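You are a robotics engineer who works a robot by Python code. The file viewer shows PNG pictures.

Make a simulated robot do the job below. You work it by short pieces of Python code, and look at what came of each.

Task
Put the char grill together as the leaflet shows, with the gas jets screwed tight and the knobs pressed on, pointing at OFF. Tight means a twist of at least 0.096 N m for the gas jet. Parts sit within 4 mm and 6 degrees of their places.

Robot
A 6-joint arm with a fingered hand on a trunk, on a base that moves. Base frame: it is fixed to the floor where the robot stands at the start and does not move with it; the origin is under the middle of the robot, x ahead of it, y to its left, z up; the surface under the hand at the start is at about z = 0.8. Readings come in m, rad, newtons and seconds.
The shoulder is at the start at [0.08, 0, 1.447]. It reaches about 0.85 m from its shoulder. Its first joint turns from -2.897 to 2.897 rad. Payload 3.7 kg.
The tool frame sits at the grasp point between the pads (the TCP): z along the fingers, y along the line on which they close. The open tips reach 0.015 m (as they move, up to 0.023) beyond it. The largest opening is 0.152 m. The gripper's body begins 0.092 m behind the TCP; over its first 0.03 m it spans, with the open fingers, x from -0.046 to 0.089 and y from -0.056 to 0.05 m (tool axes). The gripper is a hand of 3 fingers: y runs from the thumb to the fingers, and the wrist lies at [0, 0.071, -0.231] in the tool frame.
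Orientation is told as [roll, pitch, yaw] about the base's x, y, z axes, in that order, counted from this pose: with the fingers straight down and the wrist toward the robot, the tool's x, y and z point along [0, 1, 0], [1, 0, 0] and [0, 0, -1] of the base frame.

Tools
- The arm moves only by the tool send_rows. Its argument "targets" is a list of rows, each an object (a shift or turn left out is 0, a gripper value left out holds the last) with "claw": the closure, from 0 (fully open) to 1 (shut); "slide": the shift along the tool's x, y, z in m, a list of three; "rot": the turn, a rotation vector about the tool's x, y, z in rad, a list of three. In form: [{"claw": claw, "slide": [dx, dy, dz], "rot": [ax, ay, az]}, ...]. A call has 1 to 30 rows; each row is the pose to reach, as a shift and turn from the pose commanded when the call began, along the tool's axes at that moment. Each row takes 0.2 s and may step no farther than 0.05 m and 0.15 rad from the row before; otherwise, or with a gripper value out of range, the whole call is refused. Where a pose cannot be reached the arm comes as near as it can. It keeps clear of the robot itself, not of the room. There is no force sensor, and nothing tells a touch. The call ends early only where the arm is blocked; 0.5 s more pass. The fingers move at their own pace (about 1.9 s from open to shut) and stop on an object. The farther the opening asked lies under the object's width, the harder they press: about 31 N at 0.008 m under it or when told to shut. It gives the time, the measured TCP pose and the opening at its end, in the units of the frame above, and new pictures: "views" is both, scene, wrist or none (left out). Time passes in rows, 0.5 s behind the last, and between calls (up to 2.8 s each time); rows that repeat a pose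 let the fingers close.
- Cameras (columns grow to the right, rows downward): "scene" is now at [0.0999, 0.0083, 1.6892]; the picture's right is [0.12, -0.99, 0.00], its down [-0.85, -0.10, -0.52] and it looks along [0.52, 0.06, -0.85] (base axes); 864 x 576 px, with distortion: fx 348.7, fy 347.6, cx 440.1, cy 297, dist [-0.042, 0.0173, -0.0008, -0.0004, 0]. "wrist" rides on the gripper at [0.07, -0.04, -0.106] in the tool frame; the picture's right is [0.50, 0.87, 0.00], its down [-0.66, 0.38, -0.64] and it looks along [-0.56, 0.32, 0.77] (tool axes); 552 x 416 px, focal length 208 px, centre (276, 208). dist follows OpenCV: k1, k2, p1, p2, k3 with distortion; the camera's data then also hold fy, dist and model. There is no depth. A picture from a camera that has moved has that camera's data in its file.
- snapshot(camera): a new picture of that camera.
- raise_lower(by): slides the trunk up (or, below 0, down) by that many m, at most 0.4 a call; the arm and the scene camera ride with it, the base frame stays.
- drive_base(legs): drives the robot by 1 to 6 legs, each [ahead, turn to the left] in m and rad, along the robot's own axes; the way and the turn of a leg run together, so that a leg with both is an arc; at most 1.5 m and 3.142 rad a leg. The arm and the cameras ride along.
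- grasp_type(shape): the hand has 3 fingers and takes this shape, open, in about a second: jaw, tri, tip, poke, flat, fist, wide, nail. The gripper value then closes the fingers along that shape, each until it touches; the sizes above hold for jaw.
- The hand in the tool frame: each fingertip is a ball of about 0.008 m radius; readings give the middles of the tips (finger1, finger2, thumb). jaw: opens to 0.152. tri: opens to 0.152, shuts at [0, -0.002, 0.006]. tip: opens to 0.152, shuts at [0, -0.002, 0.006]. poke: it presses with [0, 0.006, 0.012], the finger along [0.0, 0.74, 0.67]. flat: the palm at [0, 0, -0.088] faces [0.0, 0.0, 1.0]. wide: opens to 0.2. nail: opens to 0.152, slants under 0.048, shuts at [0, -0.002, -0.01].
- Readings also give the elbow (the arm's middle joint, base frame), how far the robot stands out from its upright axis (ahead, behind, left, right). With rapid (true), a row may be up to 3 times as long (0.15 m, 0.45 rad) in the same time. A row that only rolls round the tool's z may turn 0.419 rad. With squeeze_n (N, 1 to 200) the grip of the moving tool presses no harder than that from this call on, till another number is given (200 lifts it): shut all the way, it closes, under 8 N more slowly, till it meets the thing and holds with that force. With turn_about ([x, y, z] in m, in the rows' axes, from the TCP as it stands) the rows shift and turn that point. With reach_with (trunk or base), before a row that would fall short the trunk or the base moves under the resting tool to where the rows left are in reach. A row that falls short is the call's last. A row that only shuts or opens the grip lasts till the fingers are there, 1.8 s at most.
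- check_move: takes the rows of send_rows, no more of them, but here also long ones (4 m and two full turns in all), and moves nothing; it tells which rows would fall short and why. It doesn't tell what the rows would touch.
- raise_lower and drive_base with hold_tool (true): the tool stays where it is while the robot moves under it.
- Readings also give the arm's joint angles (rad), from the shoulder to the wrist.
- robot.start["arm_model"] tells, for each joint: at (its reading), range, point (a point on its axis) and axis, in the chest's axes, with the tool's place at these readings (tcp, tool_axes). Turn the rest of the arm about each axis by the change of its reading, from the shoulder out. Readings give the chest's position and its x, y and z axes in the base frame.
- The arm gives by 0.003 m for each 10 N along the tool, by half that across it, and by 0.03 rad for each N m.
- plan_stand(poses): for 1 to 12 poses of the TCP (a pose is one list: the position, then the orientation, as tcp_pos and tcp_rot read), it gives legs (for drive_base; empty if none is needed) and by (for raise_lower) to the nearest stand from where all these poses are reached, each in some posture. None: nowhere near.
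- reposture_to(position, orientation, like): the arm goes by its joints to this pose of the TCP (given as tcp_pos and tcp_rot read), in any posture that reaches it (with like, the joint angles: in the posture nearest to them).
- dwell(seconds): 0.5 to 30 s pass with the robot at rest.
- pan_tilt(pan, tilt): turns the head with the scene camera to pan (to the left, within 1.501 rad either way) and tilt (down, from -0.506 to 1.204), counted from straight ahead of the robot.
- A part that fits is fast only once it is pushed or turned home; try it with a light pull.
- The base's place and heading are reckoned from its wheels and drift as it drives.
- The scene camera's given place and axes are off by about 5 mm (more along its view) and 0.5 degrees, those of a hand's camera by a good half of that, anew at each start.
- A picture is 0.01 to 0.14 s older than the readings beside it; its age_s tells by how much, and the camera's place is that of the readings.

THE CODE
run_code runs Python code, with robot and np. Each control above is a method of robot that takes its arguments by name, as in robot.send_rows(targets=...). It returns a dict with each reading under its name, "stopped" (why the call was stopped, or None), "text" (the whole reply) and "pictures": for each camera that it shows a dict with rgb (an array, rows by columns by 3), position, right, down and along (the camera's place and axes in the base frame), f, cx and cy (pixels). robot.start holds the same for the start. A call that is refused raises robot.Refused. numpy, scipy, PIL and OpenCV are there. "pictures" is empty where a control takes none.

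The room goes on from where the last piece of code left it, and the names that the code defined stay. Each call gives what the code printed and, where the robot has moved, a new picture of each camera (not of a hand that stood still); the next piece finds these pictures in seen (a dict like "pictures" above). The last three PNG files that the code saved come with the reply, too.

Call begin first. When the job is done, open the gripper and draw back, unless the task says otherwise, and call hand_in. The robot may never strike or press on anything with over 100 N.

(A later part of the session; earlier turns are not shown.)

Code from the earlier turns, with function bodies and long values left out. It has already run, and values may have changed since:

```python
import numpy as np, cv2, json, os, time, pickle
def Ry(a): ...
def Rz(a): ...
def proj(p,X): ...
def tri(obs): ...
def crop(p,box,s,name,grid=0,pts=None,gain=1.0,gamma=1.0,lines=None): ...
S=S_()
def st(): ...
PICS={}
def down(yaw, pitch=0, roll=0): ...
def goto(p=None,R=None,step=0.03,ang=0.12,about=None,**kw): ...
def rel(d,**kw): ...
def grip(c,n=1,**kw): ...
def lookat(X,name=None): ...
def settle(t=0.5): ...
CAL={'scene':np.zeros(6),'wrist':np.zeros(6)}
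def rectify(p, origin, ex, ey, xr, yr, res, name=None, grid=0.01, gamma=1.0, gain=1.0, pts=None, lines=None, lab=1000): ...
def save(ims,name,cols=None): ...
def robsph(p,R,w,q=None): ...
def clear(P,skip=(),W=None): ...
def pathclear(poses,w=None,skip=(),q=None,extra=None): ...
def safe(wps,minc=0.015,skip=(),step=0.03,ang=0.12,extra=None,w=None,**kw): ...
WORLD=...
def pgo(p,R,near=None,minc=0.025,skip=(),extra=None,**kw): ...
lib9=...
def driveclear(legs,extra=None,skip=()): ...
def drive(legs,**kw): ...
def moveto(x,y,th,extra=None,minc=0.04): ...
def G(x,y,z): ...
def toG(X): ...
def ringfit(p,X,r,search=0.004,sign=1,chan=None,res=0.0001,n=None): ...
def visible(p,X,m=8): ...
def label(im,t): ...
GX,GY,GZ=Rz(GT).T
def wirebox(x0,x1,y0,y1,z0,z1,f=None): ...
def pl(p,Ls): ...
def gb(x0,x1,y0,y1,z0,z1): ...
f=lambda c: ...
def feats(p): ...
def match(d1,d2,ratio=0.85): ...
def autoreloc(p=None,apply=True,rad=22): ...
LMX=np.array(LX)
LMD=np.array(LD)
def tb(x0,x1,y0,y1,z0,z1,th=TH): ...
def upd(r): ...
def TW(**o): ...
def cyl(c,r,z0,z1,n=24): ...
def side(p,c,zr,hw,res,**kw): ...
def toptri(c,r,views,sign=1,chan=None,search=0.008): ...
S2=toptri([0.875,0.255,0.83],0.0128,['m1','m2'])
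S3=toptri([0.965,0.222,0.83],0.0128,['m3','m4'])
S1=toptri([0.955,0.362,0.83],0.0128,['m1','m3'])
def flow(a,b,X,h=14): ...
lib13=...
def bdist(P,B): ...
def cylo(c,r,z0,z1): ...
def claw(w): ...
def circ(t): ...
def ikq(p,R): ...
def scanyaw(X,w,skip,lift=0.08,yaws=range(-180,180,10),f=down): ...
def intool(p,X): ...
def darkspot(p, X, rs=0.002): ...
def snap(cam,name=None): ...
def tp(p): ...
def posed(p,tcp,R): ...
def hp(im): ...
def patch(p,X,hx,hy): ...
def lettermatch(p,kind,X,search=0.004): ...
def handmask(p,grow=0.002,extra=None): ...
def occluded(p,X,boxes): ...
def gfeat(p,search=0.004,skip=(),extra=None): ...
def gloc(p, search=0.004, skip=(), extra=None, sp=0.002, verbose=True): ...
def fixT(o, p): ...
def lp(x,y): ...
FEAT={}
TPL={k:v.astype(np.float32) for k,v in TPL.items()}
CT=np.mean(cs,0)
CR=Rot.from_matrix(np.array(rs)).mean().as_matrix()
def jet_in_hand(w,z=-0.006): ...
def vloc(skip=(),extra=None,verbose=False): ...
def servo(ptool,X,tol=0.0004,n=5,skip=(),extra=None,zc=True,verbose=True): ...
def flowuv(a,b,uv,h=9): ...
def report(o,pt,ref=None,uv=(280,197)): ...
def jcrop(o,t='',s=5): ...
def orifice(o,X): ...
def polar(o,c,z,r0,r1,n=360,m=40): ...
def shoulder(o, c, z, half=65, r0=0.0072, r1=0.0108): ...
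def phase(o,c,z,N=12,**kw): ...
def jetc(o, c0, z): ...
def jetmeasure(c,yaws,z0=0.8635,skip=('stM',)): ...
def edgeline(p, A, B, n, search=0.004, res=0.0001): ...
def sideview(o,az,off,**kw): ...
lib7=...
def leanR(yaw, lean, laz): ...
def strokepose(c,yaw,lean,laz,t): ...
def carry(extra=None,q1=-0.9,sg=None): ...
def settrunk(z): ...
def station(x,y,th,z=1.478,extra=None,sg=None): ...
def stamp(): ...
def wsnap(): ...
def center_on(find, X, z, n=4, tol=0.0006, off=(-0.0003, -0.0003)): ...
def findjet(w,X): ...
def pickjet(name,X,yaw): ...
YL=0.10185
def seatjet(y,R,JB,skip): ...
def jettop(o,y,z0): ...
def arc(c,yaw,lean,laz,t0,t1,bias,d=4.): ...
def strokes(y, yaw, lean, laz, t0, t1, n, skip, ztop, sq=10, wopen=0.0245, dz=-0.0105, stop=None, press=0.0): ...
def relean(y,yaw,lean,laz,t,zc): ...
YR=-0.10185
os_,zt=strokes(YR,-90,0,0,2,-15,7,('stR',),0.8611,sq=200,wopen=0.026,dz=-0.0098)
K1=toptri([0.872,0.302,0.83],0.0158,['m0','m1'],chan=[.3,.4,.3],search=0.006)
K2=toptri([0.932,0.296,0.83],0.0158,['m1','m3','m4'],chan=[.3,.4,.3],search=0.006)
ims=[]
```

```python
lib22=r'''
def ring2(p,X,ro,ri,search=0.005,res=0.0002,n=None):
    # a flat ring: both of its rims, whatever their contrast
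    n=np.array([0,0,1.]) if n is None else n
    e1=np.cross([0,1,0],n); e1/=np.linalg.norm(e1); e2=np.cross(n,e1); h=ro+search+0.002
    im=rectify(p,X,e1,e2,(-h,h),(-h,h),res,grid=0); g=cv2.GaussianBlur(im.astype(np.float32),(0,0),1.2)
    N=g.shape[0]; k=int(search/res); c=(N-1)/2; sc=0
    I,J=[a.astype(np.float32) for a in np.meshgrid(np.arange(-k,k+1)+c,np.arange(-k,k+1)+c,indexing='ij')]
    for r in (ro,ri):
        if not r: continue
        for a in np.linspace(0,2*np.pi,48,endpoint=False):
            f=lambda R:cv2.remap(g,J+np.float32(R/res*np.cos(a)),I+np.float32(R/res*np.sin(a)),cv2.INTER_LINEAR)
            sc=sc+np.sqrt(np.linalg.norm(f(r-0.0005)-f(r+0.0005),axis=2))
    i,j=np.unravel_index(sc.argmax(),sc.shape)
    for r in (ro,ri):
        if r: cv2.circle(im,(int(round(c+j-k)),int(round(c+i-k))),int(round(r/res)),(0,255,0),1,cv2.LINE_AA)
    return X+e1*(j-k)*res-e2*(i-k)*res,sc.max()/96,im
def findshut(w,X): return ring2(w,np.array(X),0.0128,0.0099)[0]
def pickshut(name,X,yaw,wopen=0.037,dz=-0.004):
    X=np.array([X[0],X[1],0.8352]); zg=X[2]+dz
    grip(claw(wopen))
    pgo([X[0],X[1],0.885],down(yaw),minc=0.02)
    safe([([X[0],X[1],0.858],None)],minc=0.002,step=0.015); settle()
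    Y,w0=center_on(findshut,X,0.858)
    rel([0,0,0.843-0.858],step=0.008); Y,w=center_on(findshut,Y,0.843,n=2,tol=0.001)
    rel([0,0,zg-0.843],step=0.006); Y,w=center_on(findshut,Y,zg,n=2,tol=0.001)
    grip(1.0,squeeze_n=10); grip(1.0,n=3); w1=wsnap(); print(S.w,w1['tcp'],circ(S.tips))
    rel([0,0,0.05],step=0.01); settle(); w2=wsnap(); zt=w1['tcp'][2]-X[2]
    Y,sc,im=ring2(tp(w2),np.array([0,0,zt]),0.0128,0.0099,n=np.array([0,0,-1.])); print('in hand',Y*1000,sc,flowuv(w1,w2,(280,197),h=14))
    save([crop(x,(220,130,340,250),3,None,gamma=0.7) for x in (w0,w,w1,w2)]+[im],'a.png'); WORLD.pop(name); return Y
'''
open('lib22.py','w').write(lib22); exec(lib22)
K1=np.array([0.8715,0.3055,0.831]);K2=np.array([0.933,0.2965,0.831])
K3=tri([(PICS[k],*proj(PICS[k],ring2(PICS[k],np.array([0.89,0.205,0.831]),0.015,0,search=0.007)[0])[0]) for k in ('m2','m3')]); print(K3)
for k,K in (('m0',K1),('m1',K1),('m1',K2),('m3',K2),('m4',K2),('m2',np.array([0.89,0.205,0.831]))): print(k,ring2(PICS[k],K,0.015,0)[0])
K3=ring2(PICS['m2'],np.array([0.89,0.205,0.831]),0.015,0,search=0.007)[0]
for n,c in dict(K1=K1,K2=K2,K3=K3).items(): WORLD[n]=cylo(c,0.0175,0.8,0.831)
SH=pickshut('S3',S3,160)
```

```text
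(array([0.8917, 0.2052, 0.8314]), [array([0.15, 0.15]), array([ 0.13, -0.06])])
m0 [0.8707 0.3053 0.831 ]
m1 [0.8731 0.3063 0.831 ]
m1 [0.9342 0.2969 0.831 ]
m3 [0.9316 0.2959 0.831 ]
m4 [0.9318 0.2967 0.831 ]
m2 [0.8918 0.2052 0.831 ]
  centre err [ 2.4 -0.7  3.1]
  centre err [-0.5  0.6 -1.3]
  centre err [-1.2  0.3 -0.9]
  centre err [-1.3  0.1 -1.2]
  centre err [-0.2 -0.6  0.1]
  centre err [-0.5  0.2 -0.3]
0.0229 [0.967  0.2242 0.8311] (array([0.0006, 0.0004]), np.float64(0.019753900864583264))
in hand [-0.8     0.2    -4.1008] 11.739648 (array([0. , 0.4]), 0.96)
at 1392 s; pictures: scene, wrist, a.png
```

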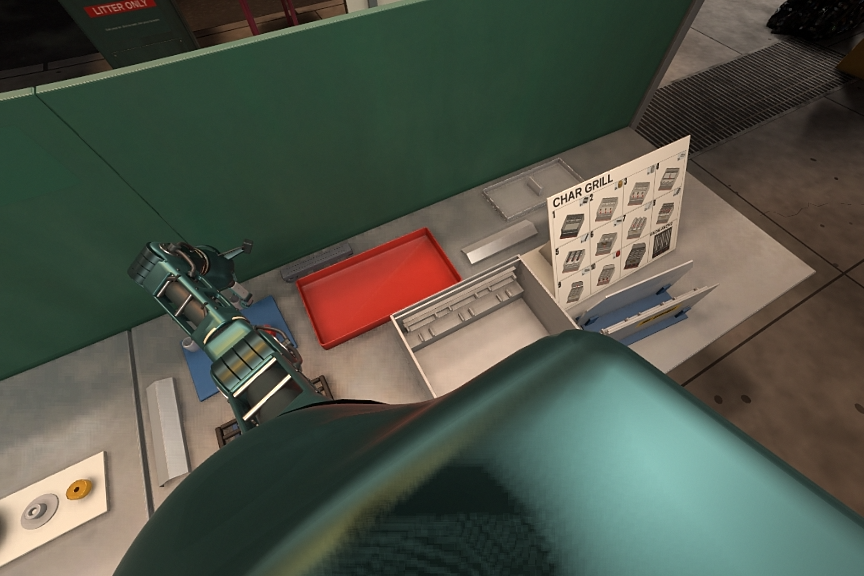

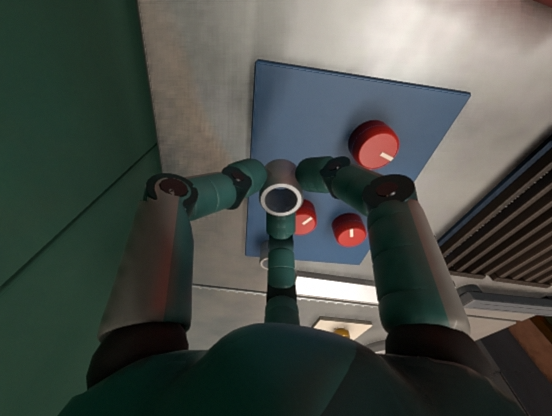

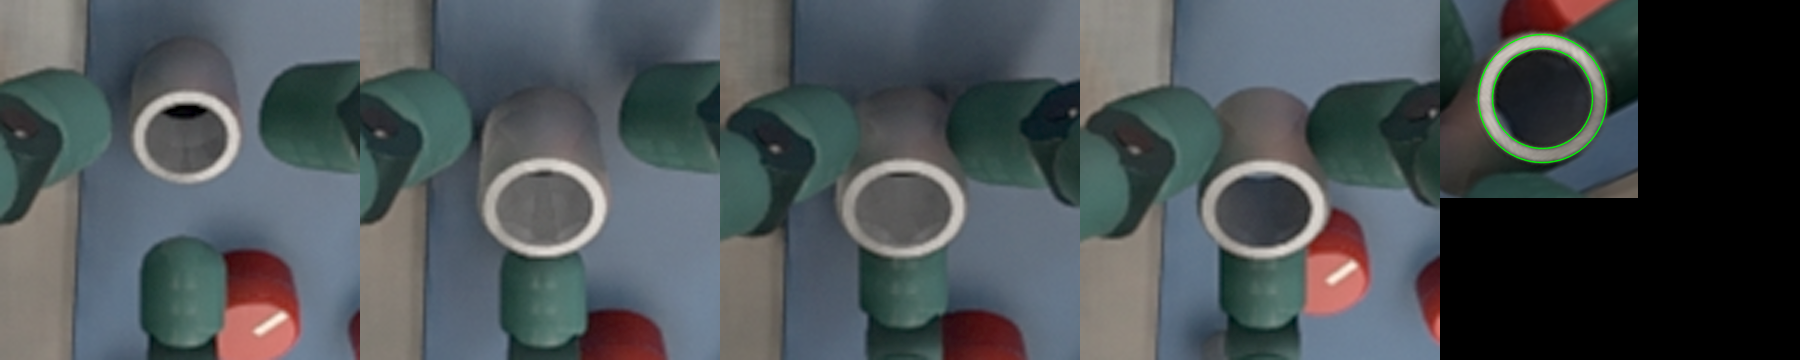

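```python
SX=np.array([[0,0,0.006,0.0138],[0,0,0.013,0.0138]])
def lower(pt,X,ztarget,skip,extra,step=0.003,uv=(280,197),h=14,maxflow=1.6,maxlag=0.0018,lat=True):
    ref=vloc(skip,extra); b=(S.pc-ref['tcp'])[2]; o=ref; ims=[]
    while True:
        P=o['tcp']+o['R']@pt; d=max(-step,ztarget-P[2])
        if d>-0.0004: break
        e=(np.array(X)-P)*[1,1,0]*(0.6 if lat and np.hypot(*(np.array(X)-P)[:2])>0.0005 else 0)
        rel(e+[0,0,d]); o=vloc(skip,extra); fl=flowuv(ref,o,uv,h=h); lag=(o['tcp']-S.pc)[2]+b
        print('   at',np.round(toG(o['tcp']+o['R']@pt)*1000,1),'lag %.1f'%(lag*1000),fl,S.w)
        if np.abs(fl[0]).max()>maxflow or lag>maxlag: print('   contact'); break
    return o
def placeshut(y,yaw,SH,name):
    SB=np.array([SH[0],SH[1],SH[2]+0.0297]); R=leanR(yaw,0,0); sk=('j'+name,)
    pgo(G(0,y,0.975),R,minc=0.012,extra=SX); settle()
    w=snap('wrist'); o=gloc(w,search=0.006,extra=SX); fixT(o,w)
    safe([(G(0,y,0.875)-R@SB,None)],minc=0.003,step=0.015); settle()
    print(ring2(tp(wsnap()),SH,0.0128,0.0099,n=np.array([0,0,-1.]))[:2])
    o=servo(SB,G(0,y,0.875),skip=sk,extra=SX,n=2,tol=0.001)
    rel([0,0,-0.012]); o=servo(SB,G(0,y,0.863),skip=sk,extra=SX,tol=0.0005,n=5)
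    o=lower(SB,G(0,y,0),0.8385,sk,SX); return o,SB
safe([(S.pc+[-0.03,0,0.08],None)])
station(0.05,-0.27,-0.05,sg=1,extra=SX)
o,SB=placeshut(YR,-97,SH,'R')
crop(o,(180,100,380,260),4,'a.png',gamma=0.7)
```

```text
[[-0.08, 0.0], [0.0, 0.772], [-0.363, 0.0], [0.0, -1.068]] (np.float64(0.07080539196982456), 'legL')
reloc: 1424 of 1583, median 0.30 px, base shift [ 7.9 -2.9] turn -0.0168
t 1417.1 p [0.4944 0.0052 1.2675] rpy [ 0.907   0.223  -1.6428] w 0.0243 q [-0.901  0.307  0.     2.445 -0.003 -1.506  2.199] chest [ 0.0417 -0.2711  1.4775] base [ 0.0417 -0.2711 -0.088 ]
gloc ['kL', 'OFFL', 'HIL', 'kM', 'OFFM', 'jM', 'jL', 'jR'] rms 0.14 shift [ 0.3 -0.4  0.4  0.6  0.1 -0.4] sd [0.34 0.29 0.39]
(array([ 0.0002, -0.0002, -0.0041]), np.float32(6.9805794))
  servo err [ 0.78  0.36 -1.38] 5
  servo err [-0.23  0.42  0.52] 5
  servo err [-0.55  0.3  -0.02] 6
  servo err [0.39 0.45 0.34] 6
  servo err [-0.61 -0.73  0.39] 6
  servo err [ 0.37  0.4  -0.15] 5
  servo err [ 0.43  0.3  -0.09] 5
   at [  -0.5 -102.2  860.1] lag -0.0 (array([0., 0.]), 0.99) 0.0241
   at [   0.7 -101.1  857.1] lag -0.0 (array([0. , 0.2]), 0.96) 0.0241
   at [   0.1 -101.2  853.2] lag -0.9 (array([-0.2, -0.2]), 0.74) 0.0242
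   at [  -0.2 -101.5  850.4] lag -0.7 (array([ 0. , -0.2]), 0.77) 0.0237
   at [   0.2 -101.5  847.1] lag -0.9 (array([0., 0.]), 0.86) 0.0243
   at [  -0.  -101.6  844.3] lag -0.8 (array([0. , 0.2]), 0.86) 0.0237
   at [  -0.  -101.7  841.4] lag -0.7 (array([0. , 0.2]), 0.87) 0.0237
   at [  -0.1 -101.7  839. ] lag -0.2 (array([0. , 0.2]), 0.76) 0.0237
   at [  -0.1 -101.7  838.1] lag -0.6 (array([0.2, 0.2]), 0.73) 0.0237
at 1434 s; pictures: scene, wrist, a.png
```

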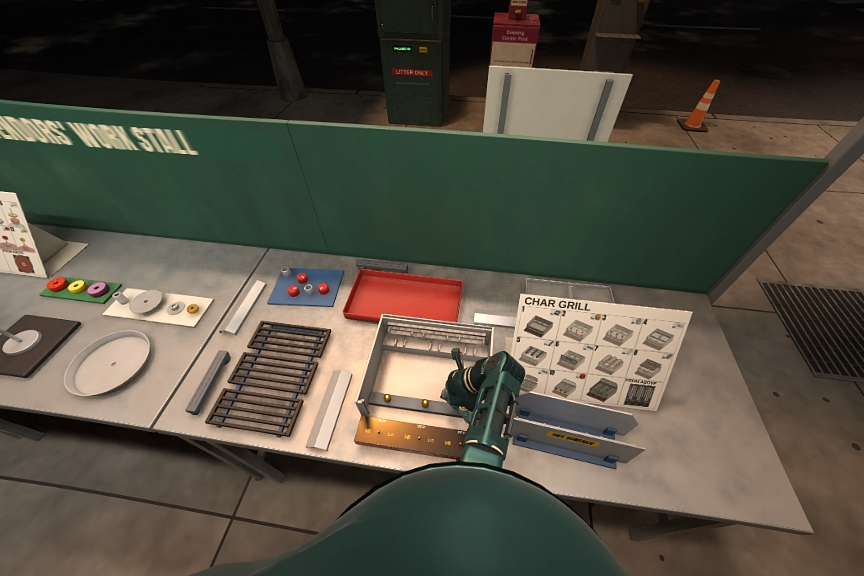

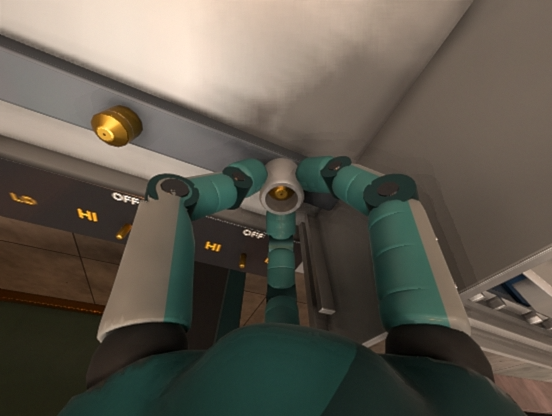

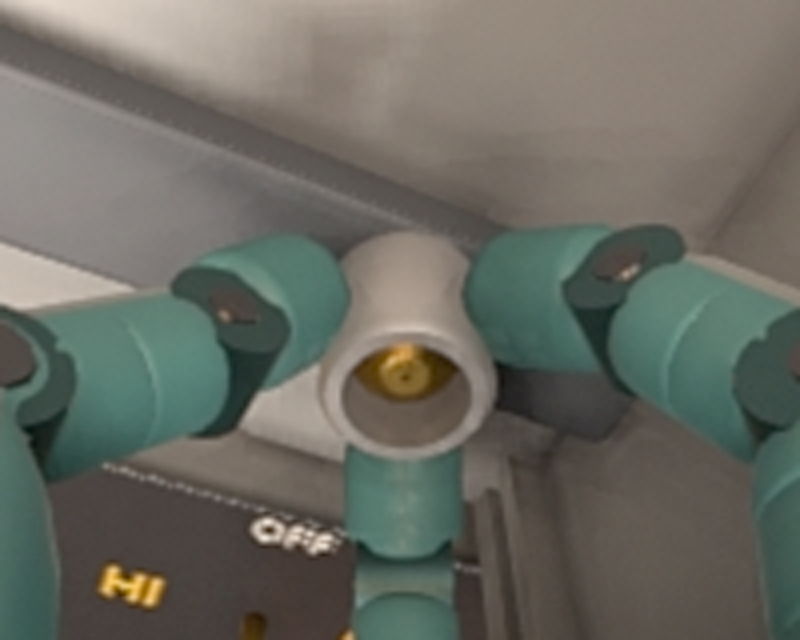

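```python
o=lower(SB,G(0,YR,0),0.834,('jR',),SX,step=0.0012,maxflow=0.7,maxlag=0.0012)
def release_shut(y,name,sgn):
    grip(claw(0.034)); o=vloc(('j'+name,),SX); ims=[crop(o,(220,130,340,250),3,None,gamma=0.7)]
    c=pathclear([(o['tcp'],o['R'])]); print(S.w,c)
    rel([0,0,0.025],step=0.01); o=vloc(('j'+name,),SX)
    for z in (0.8665,0.8675,0.8685): print(z,toG(ring2(o,G(0,y,z),0.0128,0.0099)[0])*1000)
    ims.append(crop(o,(220,130,340,250),3,None,gamma=0.7)); save(ims,'a.png')
    safe([(S.pc+[0,0,0.08]+sgn*0.03*GY,None)],minc=-0.002,skip=('gman',),step=0.012)
    WORLD['sh'+name]=cylo(G(0,y,0),0.0138,0.83,0.8685); FEAT.pop('j'+name)
release_shut(YR,'R',1)
```

```text
at [  -0.  -101.8  837.8] lag 0.9 (array([0. , 0.2]), 0.98) 0.0238
   at [   0.2 -101.7  837.3] lag 1.7 (array([-0.2,  0.8]), 0.98) 0.0241
   contact
0.0344 (0.0058, 'jR', 0.48)
0.8665 [   0.2099 -102.0396  866.5   ]
0.8675 [   0.3894 -101.63    867.5   ]
0.8685 [   0.9785 -101.3999  868.5   ]
at 1439 s; pictures: scene, wrist, a.png
```

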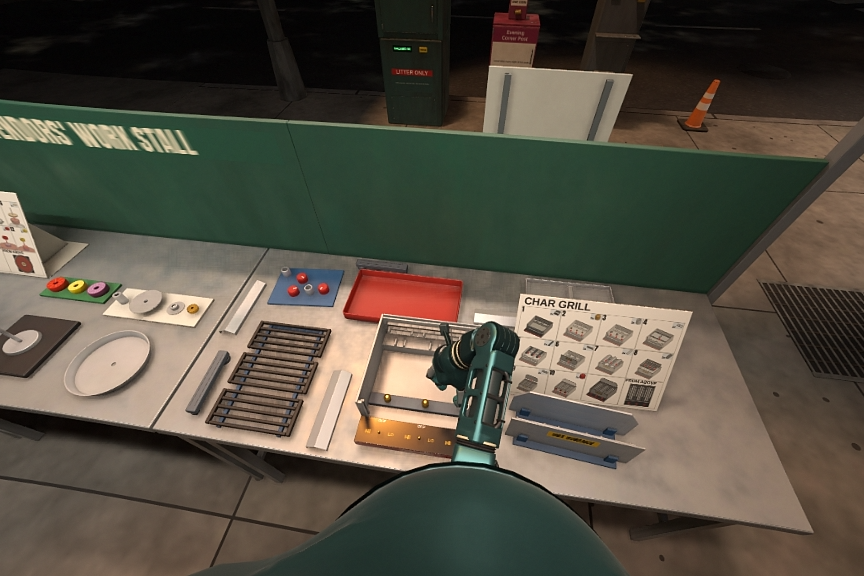

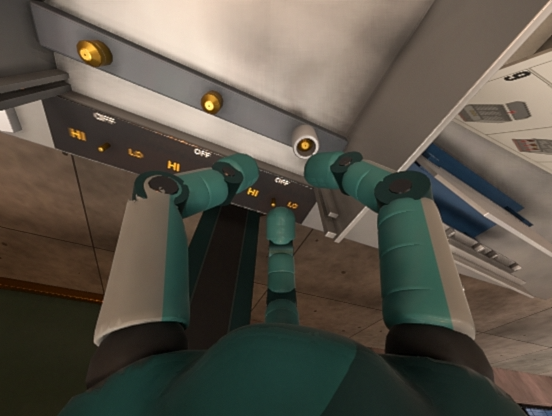

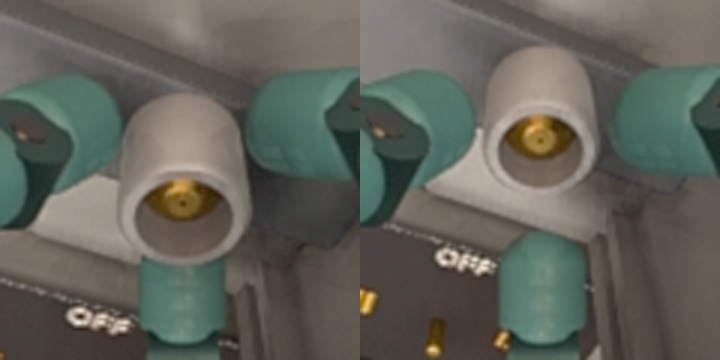

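```python
lib22=lib22.replace("0.8352","0.8352"); 
station(0.32,0.075,0.35,1.26,sg=-1)
for n,X in dict(S1=S1,S2=S2).items():
    print(n); scanyaw([X[0],X[1],0.8335],0.036,(n,'mat','table'),yaws=list(range(-180,-150,5))+list(range(-150,-40,10))+list(range(60,180,10)),lift=0.06)
```

```text
[[0.0, 1.09], [0.377, 0.0], [0.0, -0.651], [0.08, 0.0]] (np.float64(0.052004365142144446), 'legL')
reloc: 659 of 805, median 0.45 px, base shift [-11.4   5.8] turn 0.0099
t 1462.8 p [0.4505 0.594  1.0502] rpy [-0.911   0.225  -2.5413] w 0.034 q [-0.897  0.298  0.     2.45   0.007 -1.499 -2.199] chest [0.3197 0.0996 1.2608] base [0.3197 0.0996 0.3848]
S1
-180 margin 0.36 0.29 clear 0.0103 K2
-175 margin 0.25 0.20 clear 0.0095 K2
-170 margin 0.14 0.10 clear 0.0092 K2
-140 margin 0.25 0.20 clear 0.0168 K2
-130 margin 0.47 0.39 clear 0.0220 K2
-120 margin 0.68 0.58 clear 0.0247 wall
-110 margin 0.59 0.63 clear 0.0267 wall
-100 margin 0.34 0.58 clear 0.0283 K2
150 margin 0.50 0.61 clear 0.0226 K2
160 margin 0.66 0.65 clear 0.0174 K2
170 margin 0.57 0.48 clear 0.0131 K2
S2
-180 margin 0.12 0.08 clear 0.0021 K1
-150 margin 0.15 0.11 clear -0.0045 K3
-140 margin 0.32 0.26 clear -0.0058 K3
-130 margin 0.49 0.36 clear -0.0059 K3
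-120 margin 0.46 0.30 clear -0.0047 K3
-110 margin 0.39 0.24 clear -0.0012 K3
-100 margin 0.31 0.17 clear 0.0006 K1
-90 margin 0.23 0.10 clear -0.0019 K1
120 margin 0.25 0.11 clear -0.0047 K3
130 margin 0.33 0.18 clear -0.0012 K3
140 margin 0.41 0.25 clear 0.0006 K1
150 margin 0.48 0.31 clear -0.0019 K1
160 margin 0.47 0.37 clear -0.0024 K1
170 margin 0.29 0.24 clear -0.0011 K1
at 1463 s; pictures: scene, wrist
```

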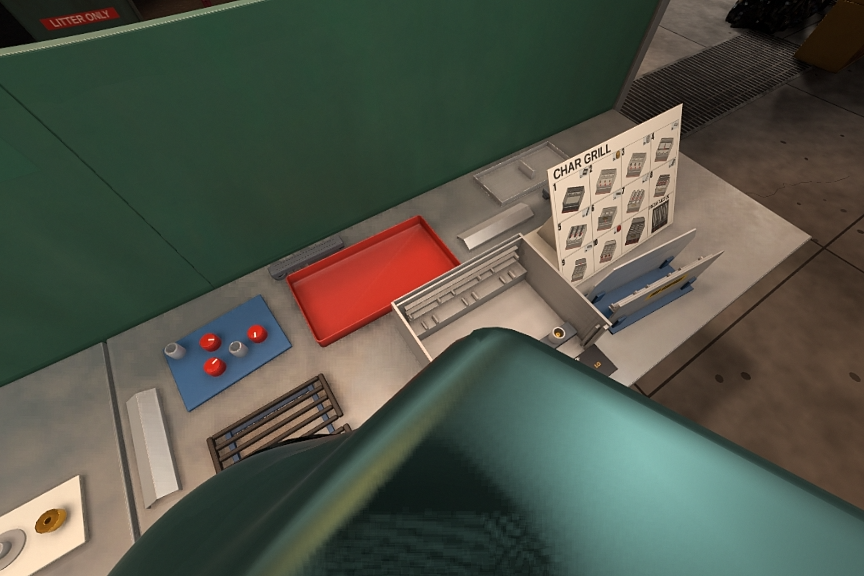

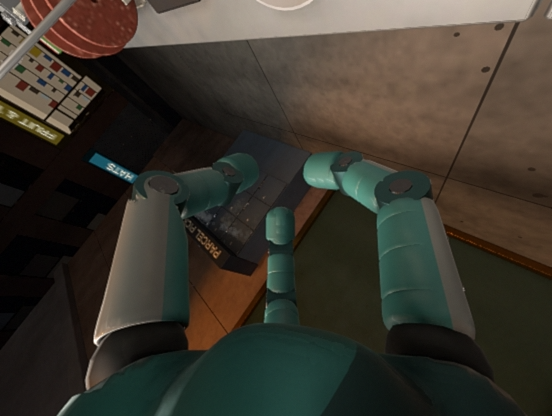

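```python
lib9=lib9.replace("    c=[]; b=S.base\n","    c=[]; b=S.base; minc=min(minc,driveclear([[-0.001,0]],extra)[0][0]-0.003)\n"); open('lib9.py','w').write(lib9); exec(lib9)
SH=pickshut('S1',S1,155)
safe([(S.pc+[-0.03,0,0.08],None)])
station(0.06,-0.12,-0.05,sg=-1,extra=SX)
o,SB=placeshut(YL,97,SH,'L')
o=lower(SB,G(0,YL,0),0.835,('jL',),SX,step=0.0012,maxflow=0.7,maxlag=0.0012)
crop(o,(180,100,380,260),3,'b.png',gamma=0.7)
```

```text
centre err [ 0.5  6.1 -0.1]
  centre err [ 0.5 -0.2 -0.6]
  centre err [-0.1 -0.1 -1.6]
  centre err [-1.2  1.  -0.2]
  centre err [-1.1  0.7  0.7]
  centre err [ 0.7  0.2 -0.3]
0.0231 [0.9537 0.3639 0.8314] (array([-0.0003,  0.0015]), np.float64(0.019056571563805975))
in hand [-1.2     2.     -3.7907] 10.452649 (array([0. , 0.2]), 0.89)
[[-0.08, 0.0], [0.0, 0.416], [-0.265, 0.0], [0.0, -0.85]] (np.float64(0.032002973941215), 'legL')
reloc: 1281 of 1450, median 0.28 px, base shift [ 3.9 -1.6] turn -0.0098
t 1494.4 p [0.3883 0.276  1.2664] rpy [-0.904   0.227  -2.9731] w 0.0228 q [-0.904  0.295  0.     2.447 -0.009 -1.496 -2.197] chest [ 0.067  -0.1187  1.4803] base [ 0.067  -0.1187 -0.0395]
gloc ['kL', 'OFFL', 'HIL', 'jM', 'jL'] rms 0.12 shift [-0.2  0.5 -0.4 -0.1 -0.2 -1.4] sd [0.28 0.29 0.4 ]
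(array([-0.001 ,  0.0014, -0.0038]), np.float32(10.290719))
  servo err [ 0.07  0.77 -1.53] 4
  servo err [ 0.01 -0.29  0.44] 4
  servo err [-1.52 -0.11  0.64] 4
  servo err [ 1.64  1.09 -0.2 ] 4
  servo err [-0.04 -0.96 -0.93] 4
  servo err [0.07 0.08 0.5 ] 4
   at [ -0.  101.8 859.4] lag -0.1 (array([0., 0.]), 1.0) 0.0233
   at [  0.  101.8 856.4] lag -0.1 (array([0., 0.]), 1.0) 0.0233
   at [ -0.1 101.8 853.2] lag -0.3 (array([ 0. , -0.2]), 0.94) 0.0233
   at [ -0.3 102.1 850.5] lag -0.1 (array([-0.2, -0.6]), 0.91) 0.0232
   at [ -0.4 101.8 847.4] lag -0.2 (array([ 0. , -0.4]), 0.92) 0.0231
   at [ -0.2 101.9 844.3] lag -0.3 (array([ 0. , -0.2]), 0.92) 0.0234
   at [ -0.  102.  841.2] lag -0.4 (array([0.2, 0. ]), 0.93) 0.0235
   at [  0.1 102.1 838.9] lag 0.1 (array([ 0.2, -0.2]), 0.88) 0.0235
   at [  0.1 102.1 838.7] lag 0.3 (array([ 0.2, -0.2]), 0.87) 0.0235
   at [  0.2 102.2 837.6] lag 0.1 (array([0. , 0.2]), 0.97) 0.0235
   at [  0.4 102.2 837. ] lag 0.6 (array([0.2, 0.6]), 0.96) 0.0237
   at [  0.4 102.2 836.6] lag 1.4 (array([0.4, 0.8]), 0.96) 0.0231
   contact
at 1513 s; pictures: scene, wrist, a.png, b.png
```

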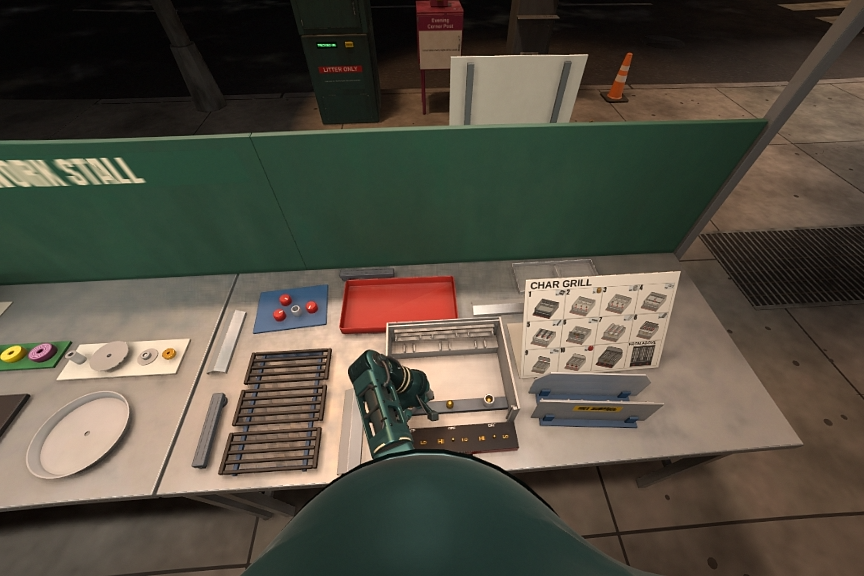

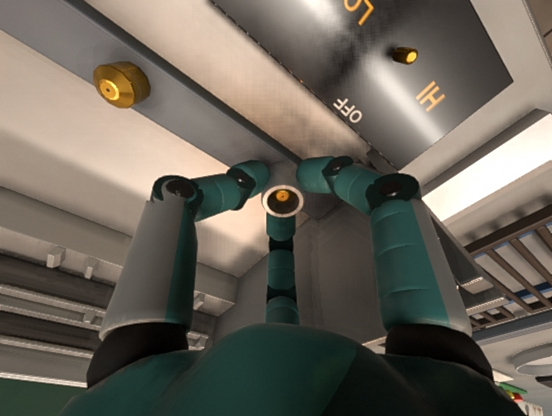

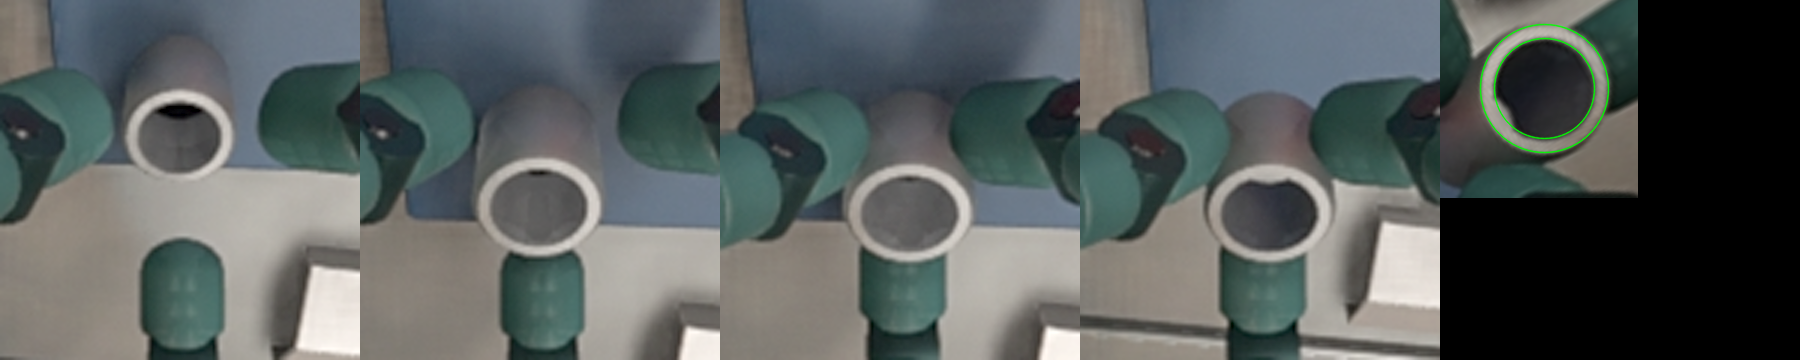

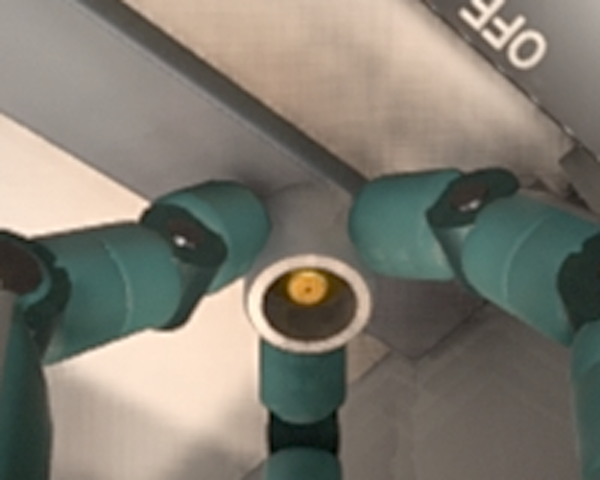

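```python
release_shut(YL,'L',-1)
station(0.29,-0.05,0.45,1.29,sg=-1)
scanyaw([S2[0],S2[1],0.8345],0.035,('S2','mat','table'),yaws=list(range(-184,-150,3)),lift=0.06)
```

```text
0.0322 (0.0053, 'jL', 0.41)
0.8665 [ -0.0101 102.0497 866.5   ]
0.8675 [ -0.3894 101.63   867.5   ]
0.8685 [ -0.9684 101.2002 868.5   ]
[[0.0, 0.332], [0.235, 0.0], [0.0, 0.159]] (np.float64(0.07593524824086159), 'table')
reloc: 798 of 925, median 0.45 px, base shift [-0.4  1.1] turn 0.0169
t 1531.3 p [0.3955 0.4452 1.0841] rpy [-0.904   0.226  -2.4905] w 0.0321 q [-0.901  0.305  0.     2.454  0.002 -1.513 -2.201] chest [ 0.2895 -0.0547  1.2914] base [ 0.2895 -0.0547  0.4362]
-184 margin 0.56 0.47 clear 0.0013 K1
-181 margin 0.50 0.42 clear 0.0023 K1
-178 margin 0.44 0.36 clear 0.0034 K1
-175 margin 0.37 0.30 clear 0.0046 K1
-172 margin 0.31 0.25 clear 0.0051 K3
-169 margin 0.24 0.19 clear 0.0036 K3
-166 margin 0.17 0.13 clear 0.0022 K3
-163 margin 0.11 0.07 clear 0.0009 K3
at 1531 s; pictures: scene, wrist, a.png
```

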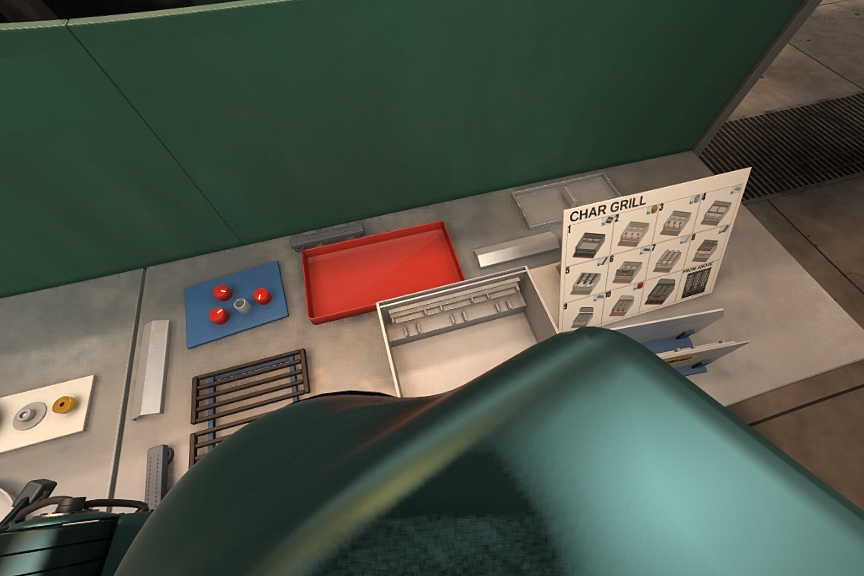

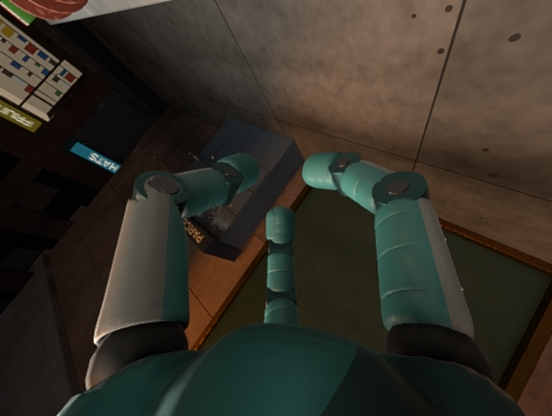

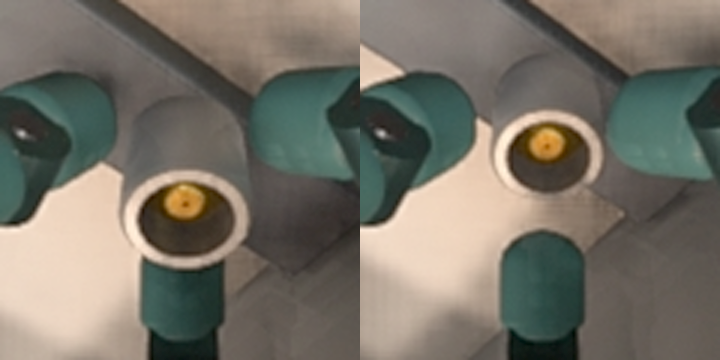

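```python
SH=pickshut('S2',S2,-173,wopen=0.035,dz=-0.002)
safe([(S.pc+[-0.03,0,0.08],None)])
station(0.06,-0.18,-0.05,sg=-1,extra=SX)
o,SB=placeshut(0,110,SH,'M')
o=lower(SB,G(0,0,0),0.835,('jM',),SX,step=0.0012,maxflow=0.7,maxlag=0.0012)
crop(o,(180,100,380,260),3,'b.png',gamma=0.7)
```

```text
centre err [ 1.1 -0.2  0.6]
  centre err [0.5 0.1 1.1]
  centre err [-1.1  0.9 -0.7]
  centre err [ 0.2 -0.7  0.1]
  centre err [-0.  -0.2 -0.9]
  centre err [-0.9  0.1  0.7]
  centre err [-1.2  0.7  0.1]
  centre err [-0.  -0.   0.1]
0.0235 [0.8772 0.2511 0.8324] (array([ 0.0008, -0.    ]), np.float64(0.01909401799145922))
in hand [-0.2     0.2    -2.7585] 10.699657 (array([0., 0.]), 0.92)
[[0.0, 0.066], [-0.263, 0.0], [0.0, -0.552]] (np.float64(0.07228115500407103), 'table')
reloc: 1320 of 1474, median 0.29 px, base shift [0.4 0.3] turn -0.0157
t 1560.4 p [0.3824 0.2084 1.2653] rpy [-0.904   0.224  -2.9822] w 0.0237 q [-0.902  0.295  0.     2.457 -0.003 -1.506 -2.201] chest [ 0.0585 -0.1824  1.4772] base [ 0.0585 -0.1824 -0.0529]
gloc ['kL', 'OFFL', 'HIL', 'LOL', 'kM', 'OFFM', 'HIM', 'LOM', 'jM'] rms 0.13 shift [ 0.2  0.2 -0.5 -0.3 -0.3 -0.4] sd [0.28 0.3  0.42]
(array([-0.0002, -0.0002, -0.0028]), np.float32(10.926311))
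  servo err [-0.98  1.17  0.22] 7
  servo err [ 0.08  1.11 -0.36] 7
  servo err [ 0.86 -0.08 -0.8 ] 7
  servo err [1.   0.01 0.45] 7
  servo err [-1.42  0.05 -0.57] 7
  servo err [-0.02  0.13  0.74] 7
   at [  0.8  -0.  860.2] lag 1.0 (array([0., 0.]), 1.0) 0.0243
   at [  1.3  -0.  857.6] lag 1.3 (array([0., 0.]), 0.95) 0.0243
   at [ -0.1  -0.9 854.3] lag 1.0 (array([0., 0.]), 0.87) 0.0243
   at [  0.2   0.  851.9] lag 1.7 (array([-0.2,  0.2]), 0.84) 0.0244
   at [  0.4   0.  848.6] lag 1.3 (array([-0.2,  0.2]), 0.83) 0.0244
   at [ -0.6   0.  845.9] lag 1.7 (array([0. , 0.4]), 0.86) 0.0238
   at [ -0.6   0.1 842.4] lag 1.1 (array([-0.2,  0.4]), 0.79) 0.0242
   at [  0.3   0.2 838.8] lag 0.5 (array([0. , 0.2]), 0.73) 0.0241
   at [  0.4   1.  838.1] lag 0.5 (array([-0.2,  0. ]), 0.98) 0.0241
   at [  0.7  -0.  836.7] lag 0.4 (array([0.4, 0.6]), 0.93) 0.0241
   at [  0.5  -0.  836.5] lag 1.4 (array([0.2, 1. ]), 0.92) 0.0241
   contact
at 1578 s; pictures: scene, wrist, a.png, b.png
```

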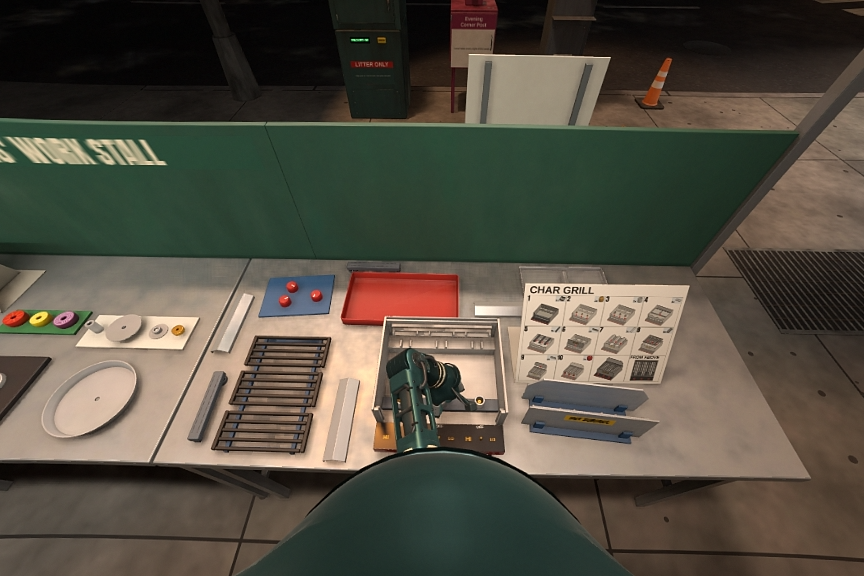

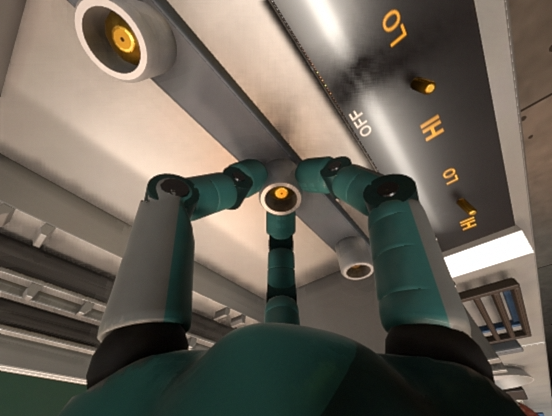

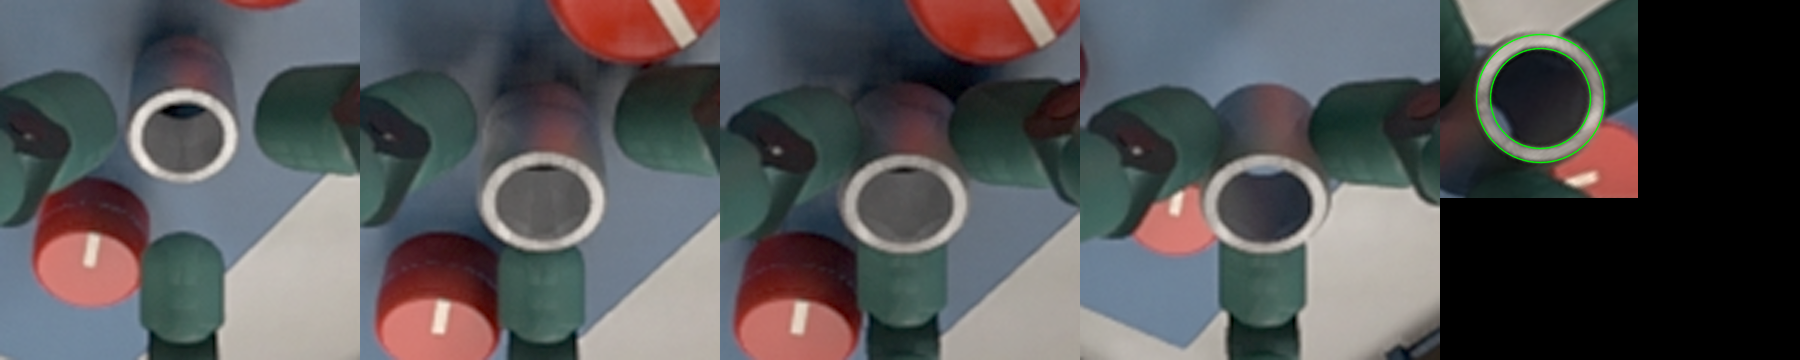

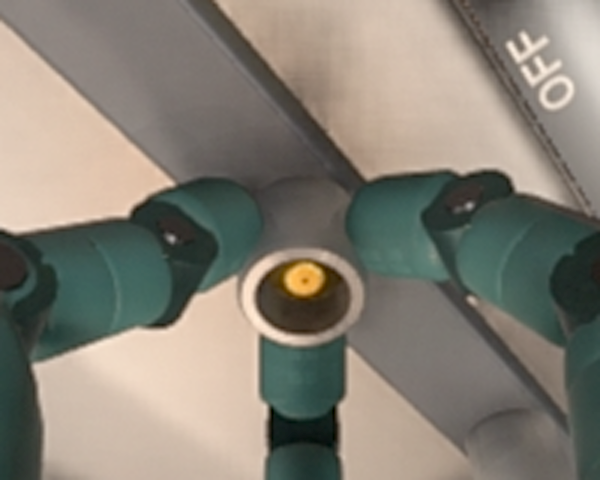

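```python
release_shut(0,'M',0)
lib9=lib9.replace("[[-0.125,0,z,0.095] for z in np.arange(0.4,1.4,0.1)]","[[x,y,z,0.02] for z in (0.4,0.6,0.775,0.85,0.92,1.05) for x in (-0.066,-0.15) for y in (-0.085,0,0.085)]").replace("[[0.2*np.cos(a),0.2*np.sin(a),0.14,0.11]","[[0.17*np.cos(a),0.195*np.sin(a),0.14,0.11]")
open('lib9.py','w').write(lib9); exec(lib9)
lib7=lib7.replace("""        pts=fk(q,True)[2]@S.cR.T+S.chest
        A=np.r_[np.c_[seg(pts[5],pts[3],7),np.full(7,0.055)],np.c_[seg(pts[3],pts[1],5),np.full(5,0.07)]]""",
"""        pts=fk(q,True)[2]@S.cR.T+S.chest
        A=np.r_[np.c_[seg(pts[5],pts[4]+(pts[4]-pts[5])*0.3,10),np.full(10,0.048)],np.c_[seg(pts[3],pts[1],6),np.full(6,0.062)]]""")
open('lib7.py','w').write(lib7); exec(lib7); exec(lib13)
class fake:
    def __init__(s,x,y,th,z): s.a=(np.array([x,y,z]),Rz(th))
    def __enter__(s): s.o=(S.chest,S.cR); S.chest,S.cR=s.a
    def __exit__(s,*a): S.chest,S.cR=s.o
def standsearch(poses,xs,ys,zs,skip,w=0.03,th=None,top=6):
    out=[]
    for x in xs:
        for y in ys:
            if x>0.3655+0.052*(y-0.2)+0.012: continue
            for z in zs:
                with fake(x,y,-0.05 if th is None else th,z):
                    mm=9;cc=9
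                    for p_,R_ in poses:
                        q,m=ikq(np.array(p_),R_); mm=min(mm,m)
                        if m<0.05: break
                        A=robsph(np.array(p_),R_,w,q)[-20:]; cc=min(cc,clear(A,skip)[0])
                    if mm>=0.05: out.append((min(cc/0.06,mm/0.25),x,y,z,mm,cc))
    return [[round(float(a),3) for a in o[1:]] for o in sorted(out)[::-1][:top]]
for yaw in (-150,150,-90,90):
    for lean in (0,15):
        R=Ry(np.radians(-lean))@down(yaw-3)
        print(yaw,lean,standsearch([((0.94,-0.64,0.83),R),((0.94,-0.64,0.90),R)],(0.27,0.30,0.32,0.335),np.arange(-0.78,-0.3,0.08),np.arange(1.25,1.48,0.03),('tray',),top=3))
```

```text
0.0339 (0.0069, 'jM', 0.52)
0.8665 [  0.5992   0.0303 866.5   ]
0.8675 [  0.22    -0.3894 867.5   ]
0.8685 [ -0.1593  -0.8091 868.5   ]
-150 0 [[0.335, -0.54, 1.43, 0.357, -0.0], [0.32, -0.62, 1.43, 0.356, -0.0], [0.32, -0.7, 1.43, 0.367, -0.0]]
-150 15 [[0.32, -0.78, 1.46, 0.217, -0.01], [0.3, -0.46, 1.4, 0.201, -0.017], [0.27, -0.54, 1.4, 0.202, -0.02]]
150 0 [[0.32, -0.62, 1.43, 0.261, 0.016], [0.3, -0.62, 1.4, 0.348, 0.007], [0.32, -0.46, 1.4, 0.226, 0.005]]
150 15 [[0.32, -0.7, 1.46, 0.26, -0.009], [0.3, -0.46, 1.43, 0.201, -0.013], [0.32, -0.78, 1.43, 0.347, -0.017]]
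-90 0 [[0.32, -0.7, 1.34, 0.362, -0.015], [0.335, -0.54, 1.31, 0.13, -0.026], [0.32, -0.54, 1.28, 0.117, -0.03]]
-90 15 [[0.3, -0.7, 1.4, 0.271, 0.002], [0.335, -0.54, 1.4, 0.398, -0.005], [0.27, -0.62, 1.34, 0.275, -0.013]]
90 0 [[0.335, -0.46, 1.34, 0.182, -0.012], [0.32, -0.46, 1.31, 0.166, -0.019], [0.335, -0.54, 1.34, 0.309, -0.023]]
90 15 [[0.335, -0.54, 1.43, 0.464, 0.005], [0.32, -0.46, 1.4, 0.389, 0.0], [0.32, -0.38, 1.37, 0.201, -0.005]]
at 1582 s; pictures: scene, wrist, a.png
```

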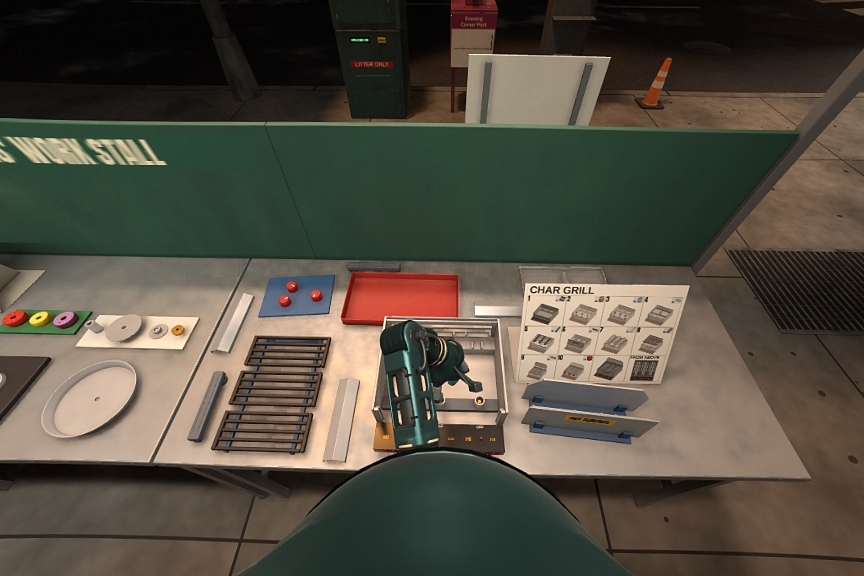

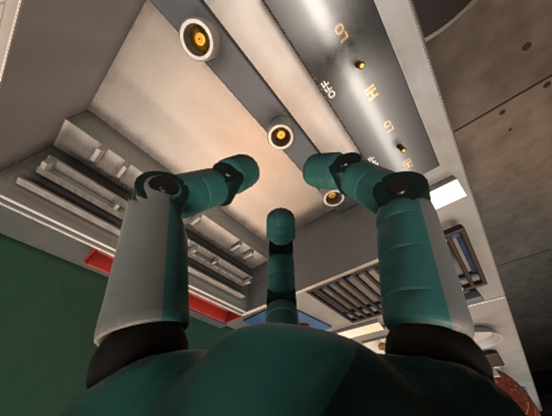

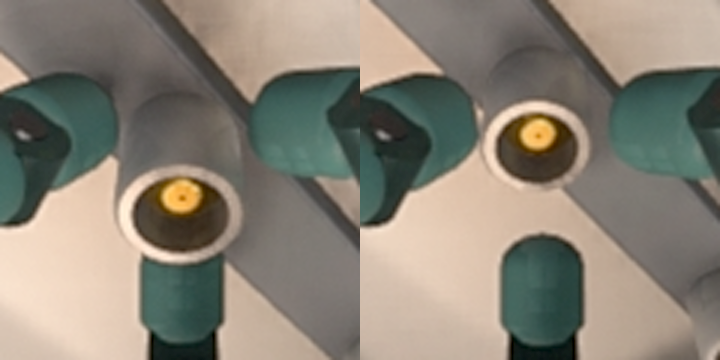

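```python
def armclear(p_,R_,w=0.03,skip=()):
    q,m=ikq(np.array(p_),R_)
    if m<0: return -1,m,q
    return clear(robsph(np.array(p_),R_,w,q)[-20:],skip)[0],m,q
res=[]
for yaw in (150,-150,90,-90):
  for lean in (-8,0,8,16):
    R=Ry(np.radians(-lean))@down(yaw-3)
    for y in np.arange(-0.76,-0.2,0.06):
        x=0.3655+0.052*(y-0.2)+0.015
        for z in np.arange(1.25,1.481,0.01):
            with fake(x,y,-0.05,z):
                c,m,q=armclear((0.94,-0.64,0.826),R)
                if m>0.15: res.append((round(c,3),yaw,lean,round(x,3),round(y,2),round(z,2),round(m,2),round(q[3],2)))
for r_ in sorted(res)[::-1][:12]: print([float(a) for a in r_])
c,yaw,lean,x,y,z,_,_=sorted(res)[-1]; R=Ry(np.radians(-lean))@down(yaw-3)
for zz in np.arange(0.826,1.15,0.03):
    with fake(x,y,-0.05,min(1.48,z+zz-0.826)): c,m,q=armclear((0.94,-0.64,zz),R); print(round(zz,3),round(c,3),round(m,2),q)
```

```text
[0.031, 150.0, -8.0, 0.337, -0.64, 1.41, 0.16, 0.19]
[0.028, 150.0, -8.0, 0.343, -0.52, 1.41, 0.32, 0.36]
[0.028, 90.0, 8.0, 0.34, -0.58, 1.41, 0.26, 0.29]
[0.025, 150.0, 0.0, 0.34, -0.58, 1.45, 0.31, 0.34]
[0.024, 150.0, 0.0, 0.334, -0.7, 1.43, 0.26, 0.3]
[0.024, 150.0, -8.0, 0.334, -0.7, 1.39, 0.3, 0.34]
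[0.022, -90.0, 16.0, 0.343, -0.52, 1.41, 0.16, 0.19]
[0.021, 90.0, 8.0, 0.343, -0.52, 1.41, 0.33, 0.37]
[0.02, 150.0, -8.0, 0.349, -0.4, 1.37, 0.18, 0.32]
[0.019, 150.0, -8.0, 0.34, -0.58, 1.41, 0.41, 0.44]
[0.019, 90.0, 16.0, 0.349, -0.4, 1.42, 0.23, 0.26]
[0.017, 150.0, 8.0, 0.337, -0.64, 1.47, 0.2, 0.24]
0.826 0.031 0.17 [-0.1356  0.8727  0.      0.2055 -0.6126 -0.7331 -2.1162]
0.856 0.031 0.17 [-0.1356  0.8727  0.      0.2055 -0.6126 -0.7331 -2.1162]
0.886 0.031 0.17 [-0.1356  0.8727  0.      0.2055 -0.6126 -0.7331 -2.1162]
0.916 0.031 0.58 [-0.1356  0.7219  0.      0.6161 -0.4915 -0.9553 -2.2976]
0.946 0.031 0.62 [-0.1356  0.6703  0.      0.8362 -0.4457 -1.1057 -2.3862]
0.976 0.031 0.56 [-0.1356  0.652   0.      0.9859 -0.422  -1.2249 -2.4463]
1.006 0.031 0.51 [-0.1356  0.6509  0.      1.1016 -0.408  -1.3298 -2.4945]
1.036 0.031 0.47 [-0.1356  0.662   0.      1.1948 -0.4    -1.4257 -2.5363]
1.066 0.031 0.43 [-0.1356  0.6828  0.      1.2706 -0.3962 -1.5148 -2.5739]
1.096 0.031 0.39 [-0.1356  0.7118  0.      1.3321 -0.3957 -1.5983 -2.6088]
1.126 0.031 0.33 [-0.1356  0.748   0.      1.3808 -0.3979 -1.6767 -2.6417]
at 1582 s; pictures: none, as the robot has not moved
```

```python
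settrunk(1.478); carry(q1=0.0,sg=-1)
moveto(0.27,-0.58,-0.05)
autoreloc(lookat([0.8,0.1,0.85])); st()
def edgex(y): return 0.3655+0.052*(y-0.2)
d=edgex(S.base[1])+0.010-S.base[0]; print(d,driveclear([[d,0]]))
drive([[d,0]]); autoreloc(lookat([0.8,0.1,0.85])); st(); print(driveclear([[0.001,0]]))
```

```text
[[0.0, -1.196], [0.417, 0.0], [0.0, 1.199], [0.08, 0.0]] (np.float64(0.058757042920341354), 'table')
reloc: 693 of 894, median 0.50 px, base shift [-17.7  -2.6] turn 0.0064
t 1597.4 p [ 0.805  -0.5262  1.2685] rpy [-0.907   0.228   2.3987] w 0.0341 q [ 0.     0.305  0.     2.45   0.002 -1.503 -2.204] chest [ 0.262  -0.5725  1.4768] base [ 0.262  -0.5725 -0.0563]
0.07328691853341784 ((np.float64(0.034469980070804165), 'table'), array([ 0.3352, -0.5766, -0.0563]))
reloc: 636 of 808, median 0.54 px, base shift [-0.4 -0.2] turn -0.0002
t 1601.0 p [ 0.8754 -0.5309  1.2678] rpy [-0.906   0.23    2.3966] w 0.0341 q [ 0.     0.305  0.     2.45   0.002 -1.503 -2.204] chest [ 0.3304 -0.576   1.4766] base [ 0.3304 -0.576  -0.0572]
((np.float64(0.03818661522248308), 'table'), array([ 0.3314, -0.576 , -0.0572]))
at 1601 s; pictures: scene, wrist
```

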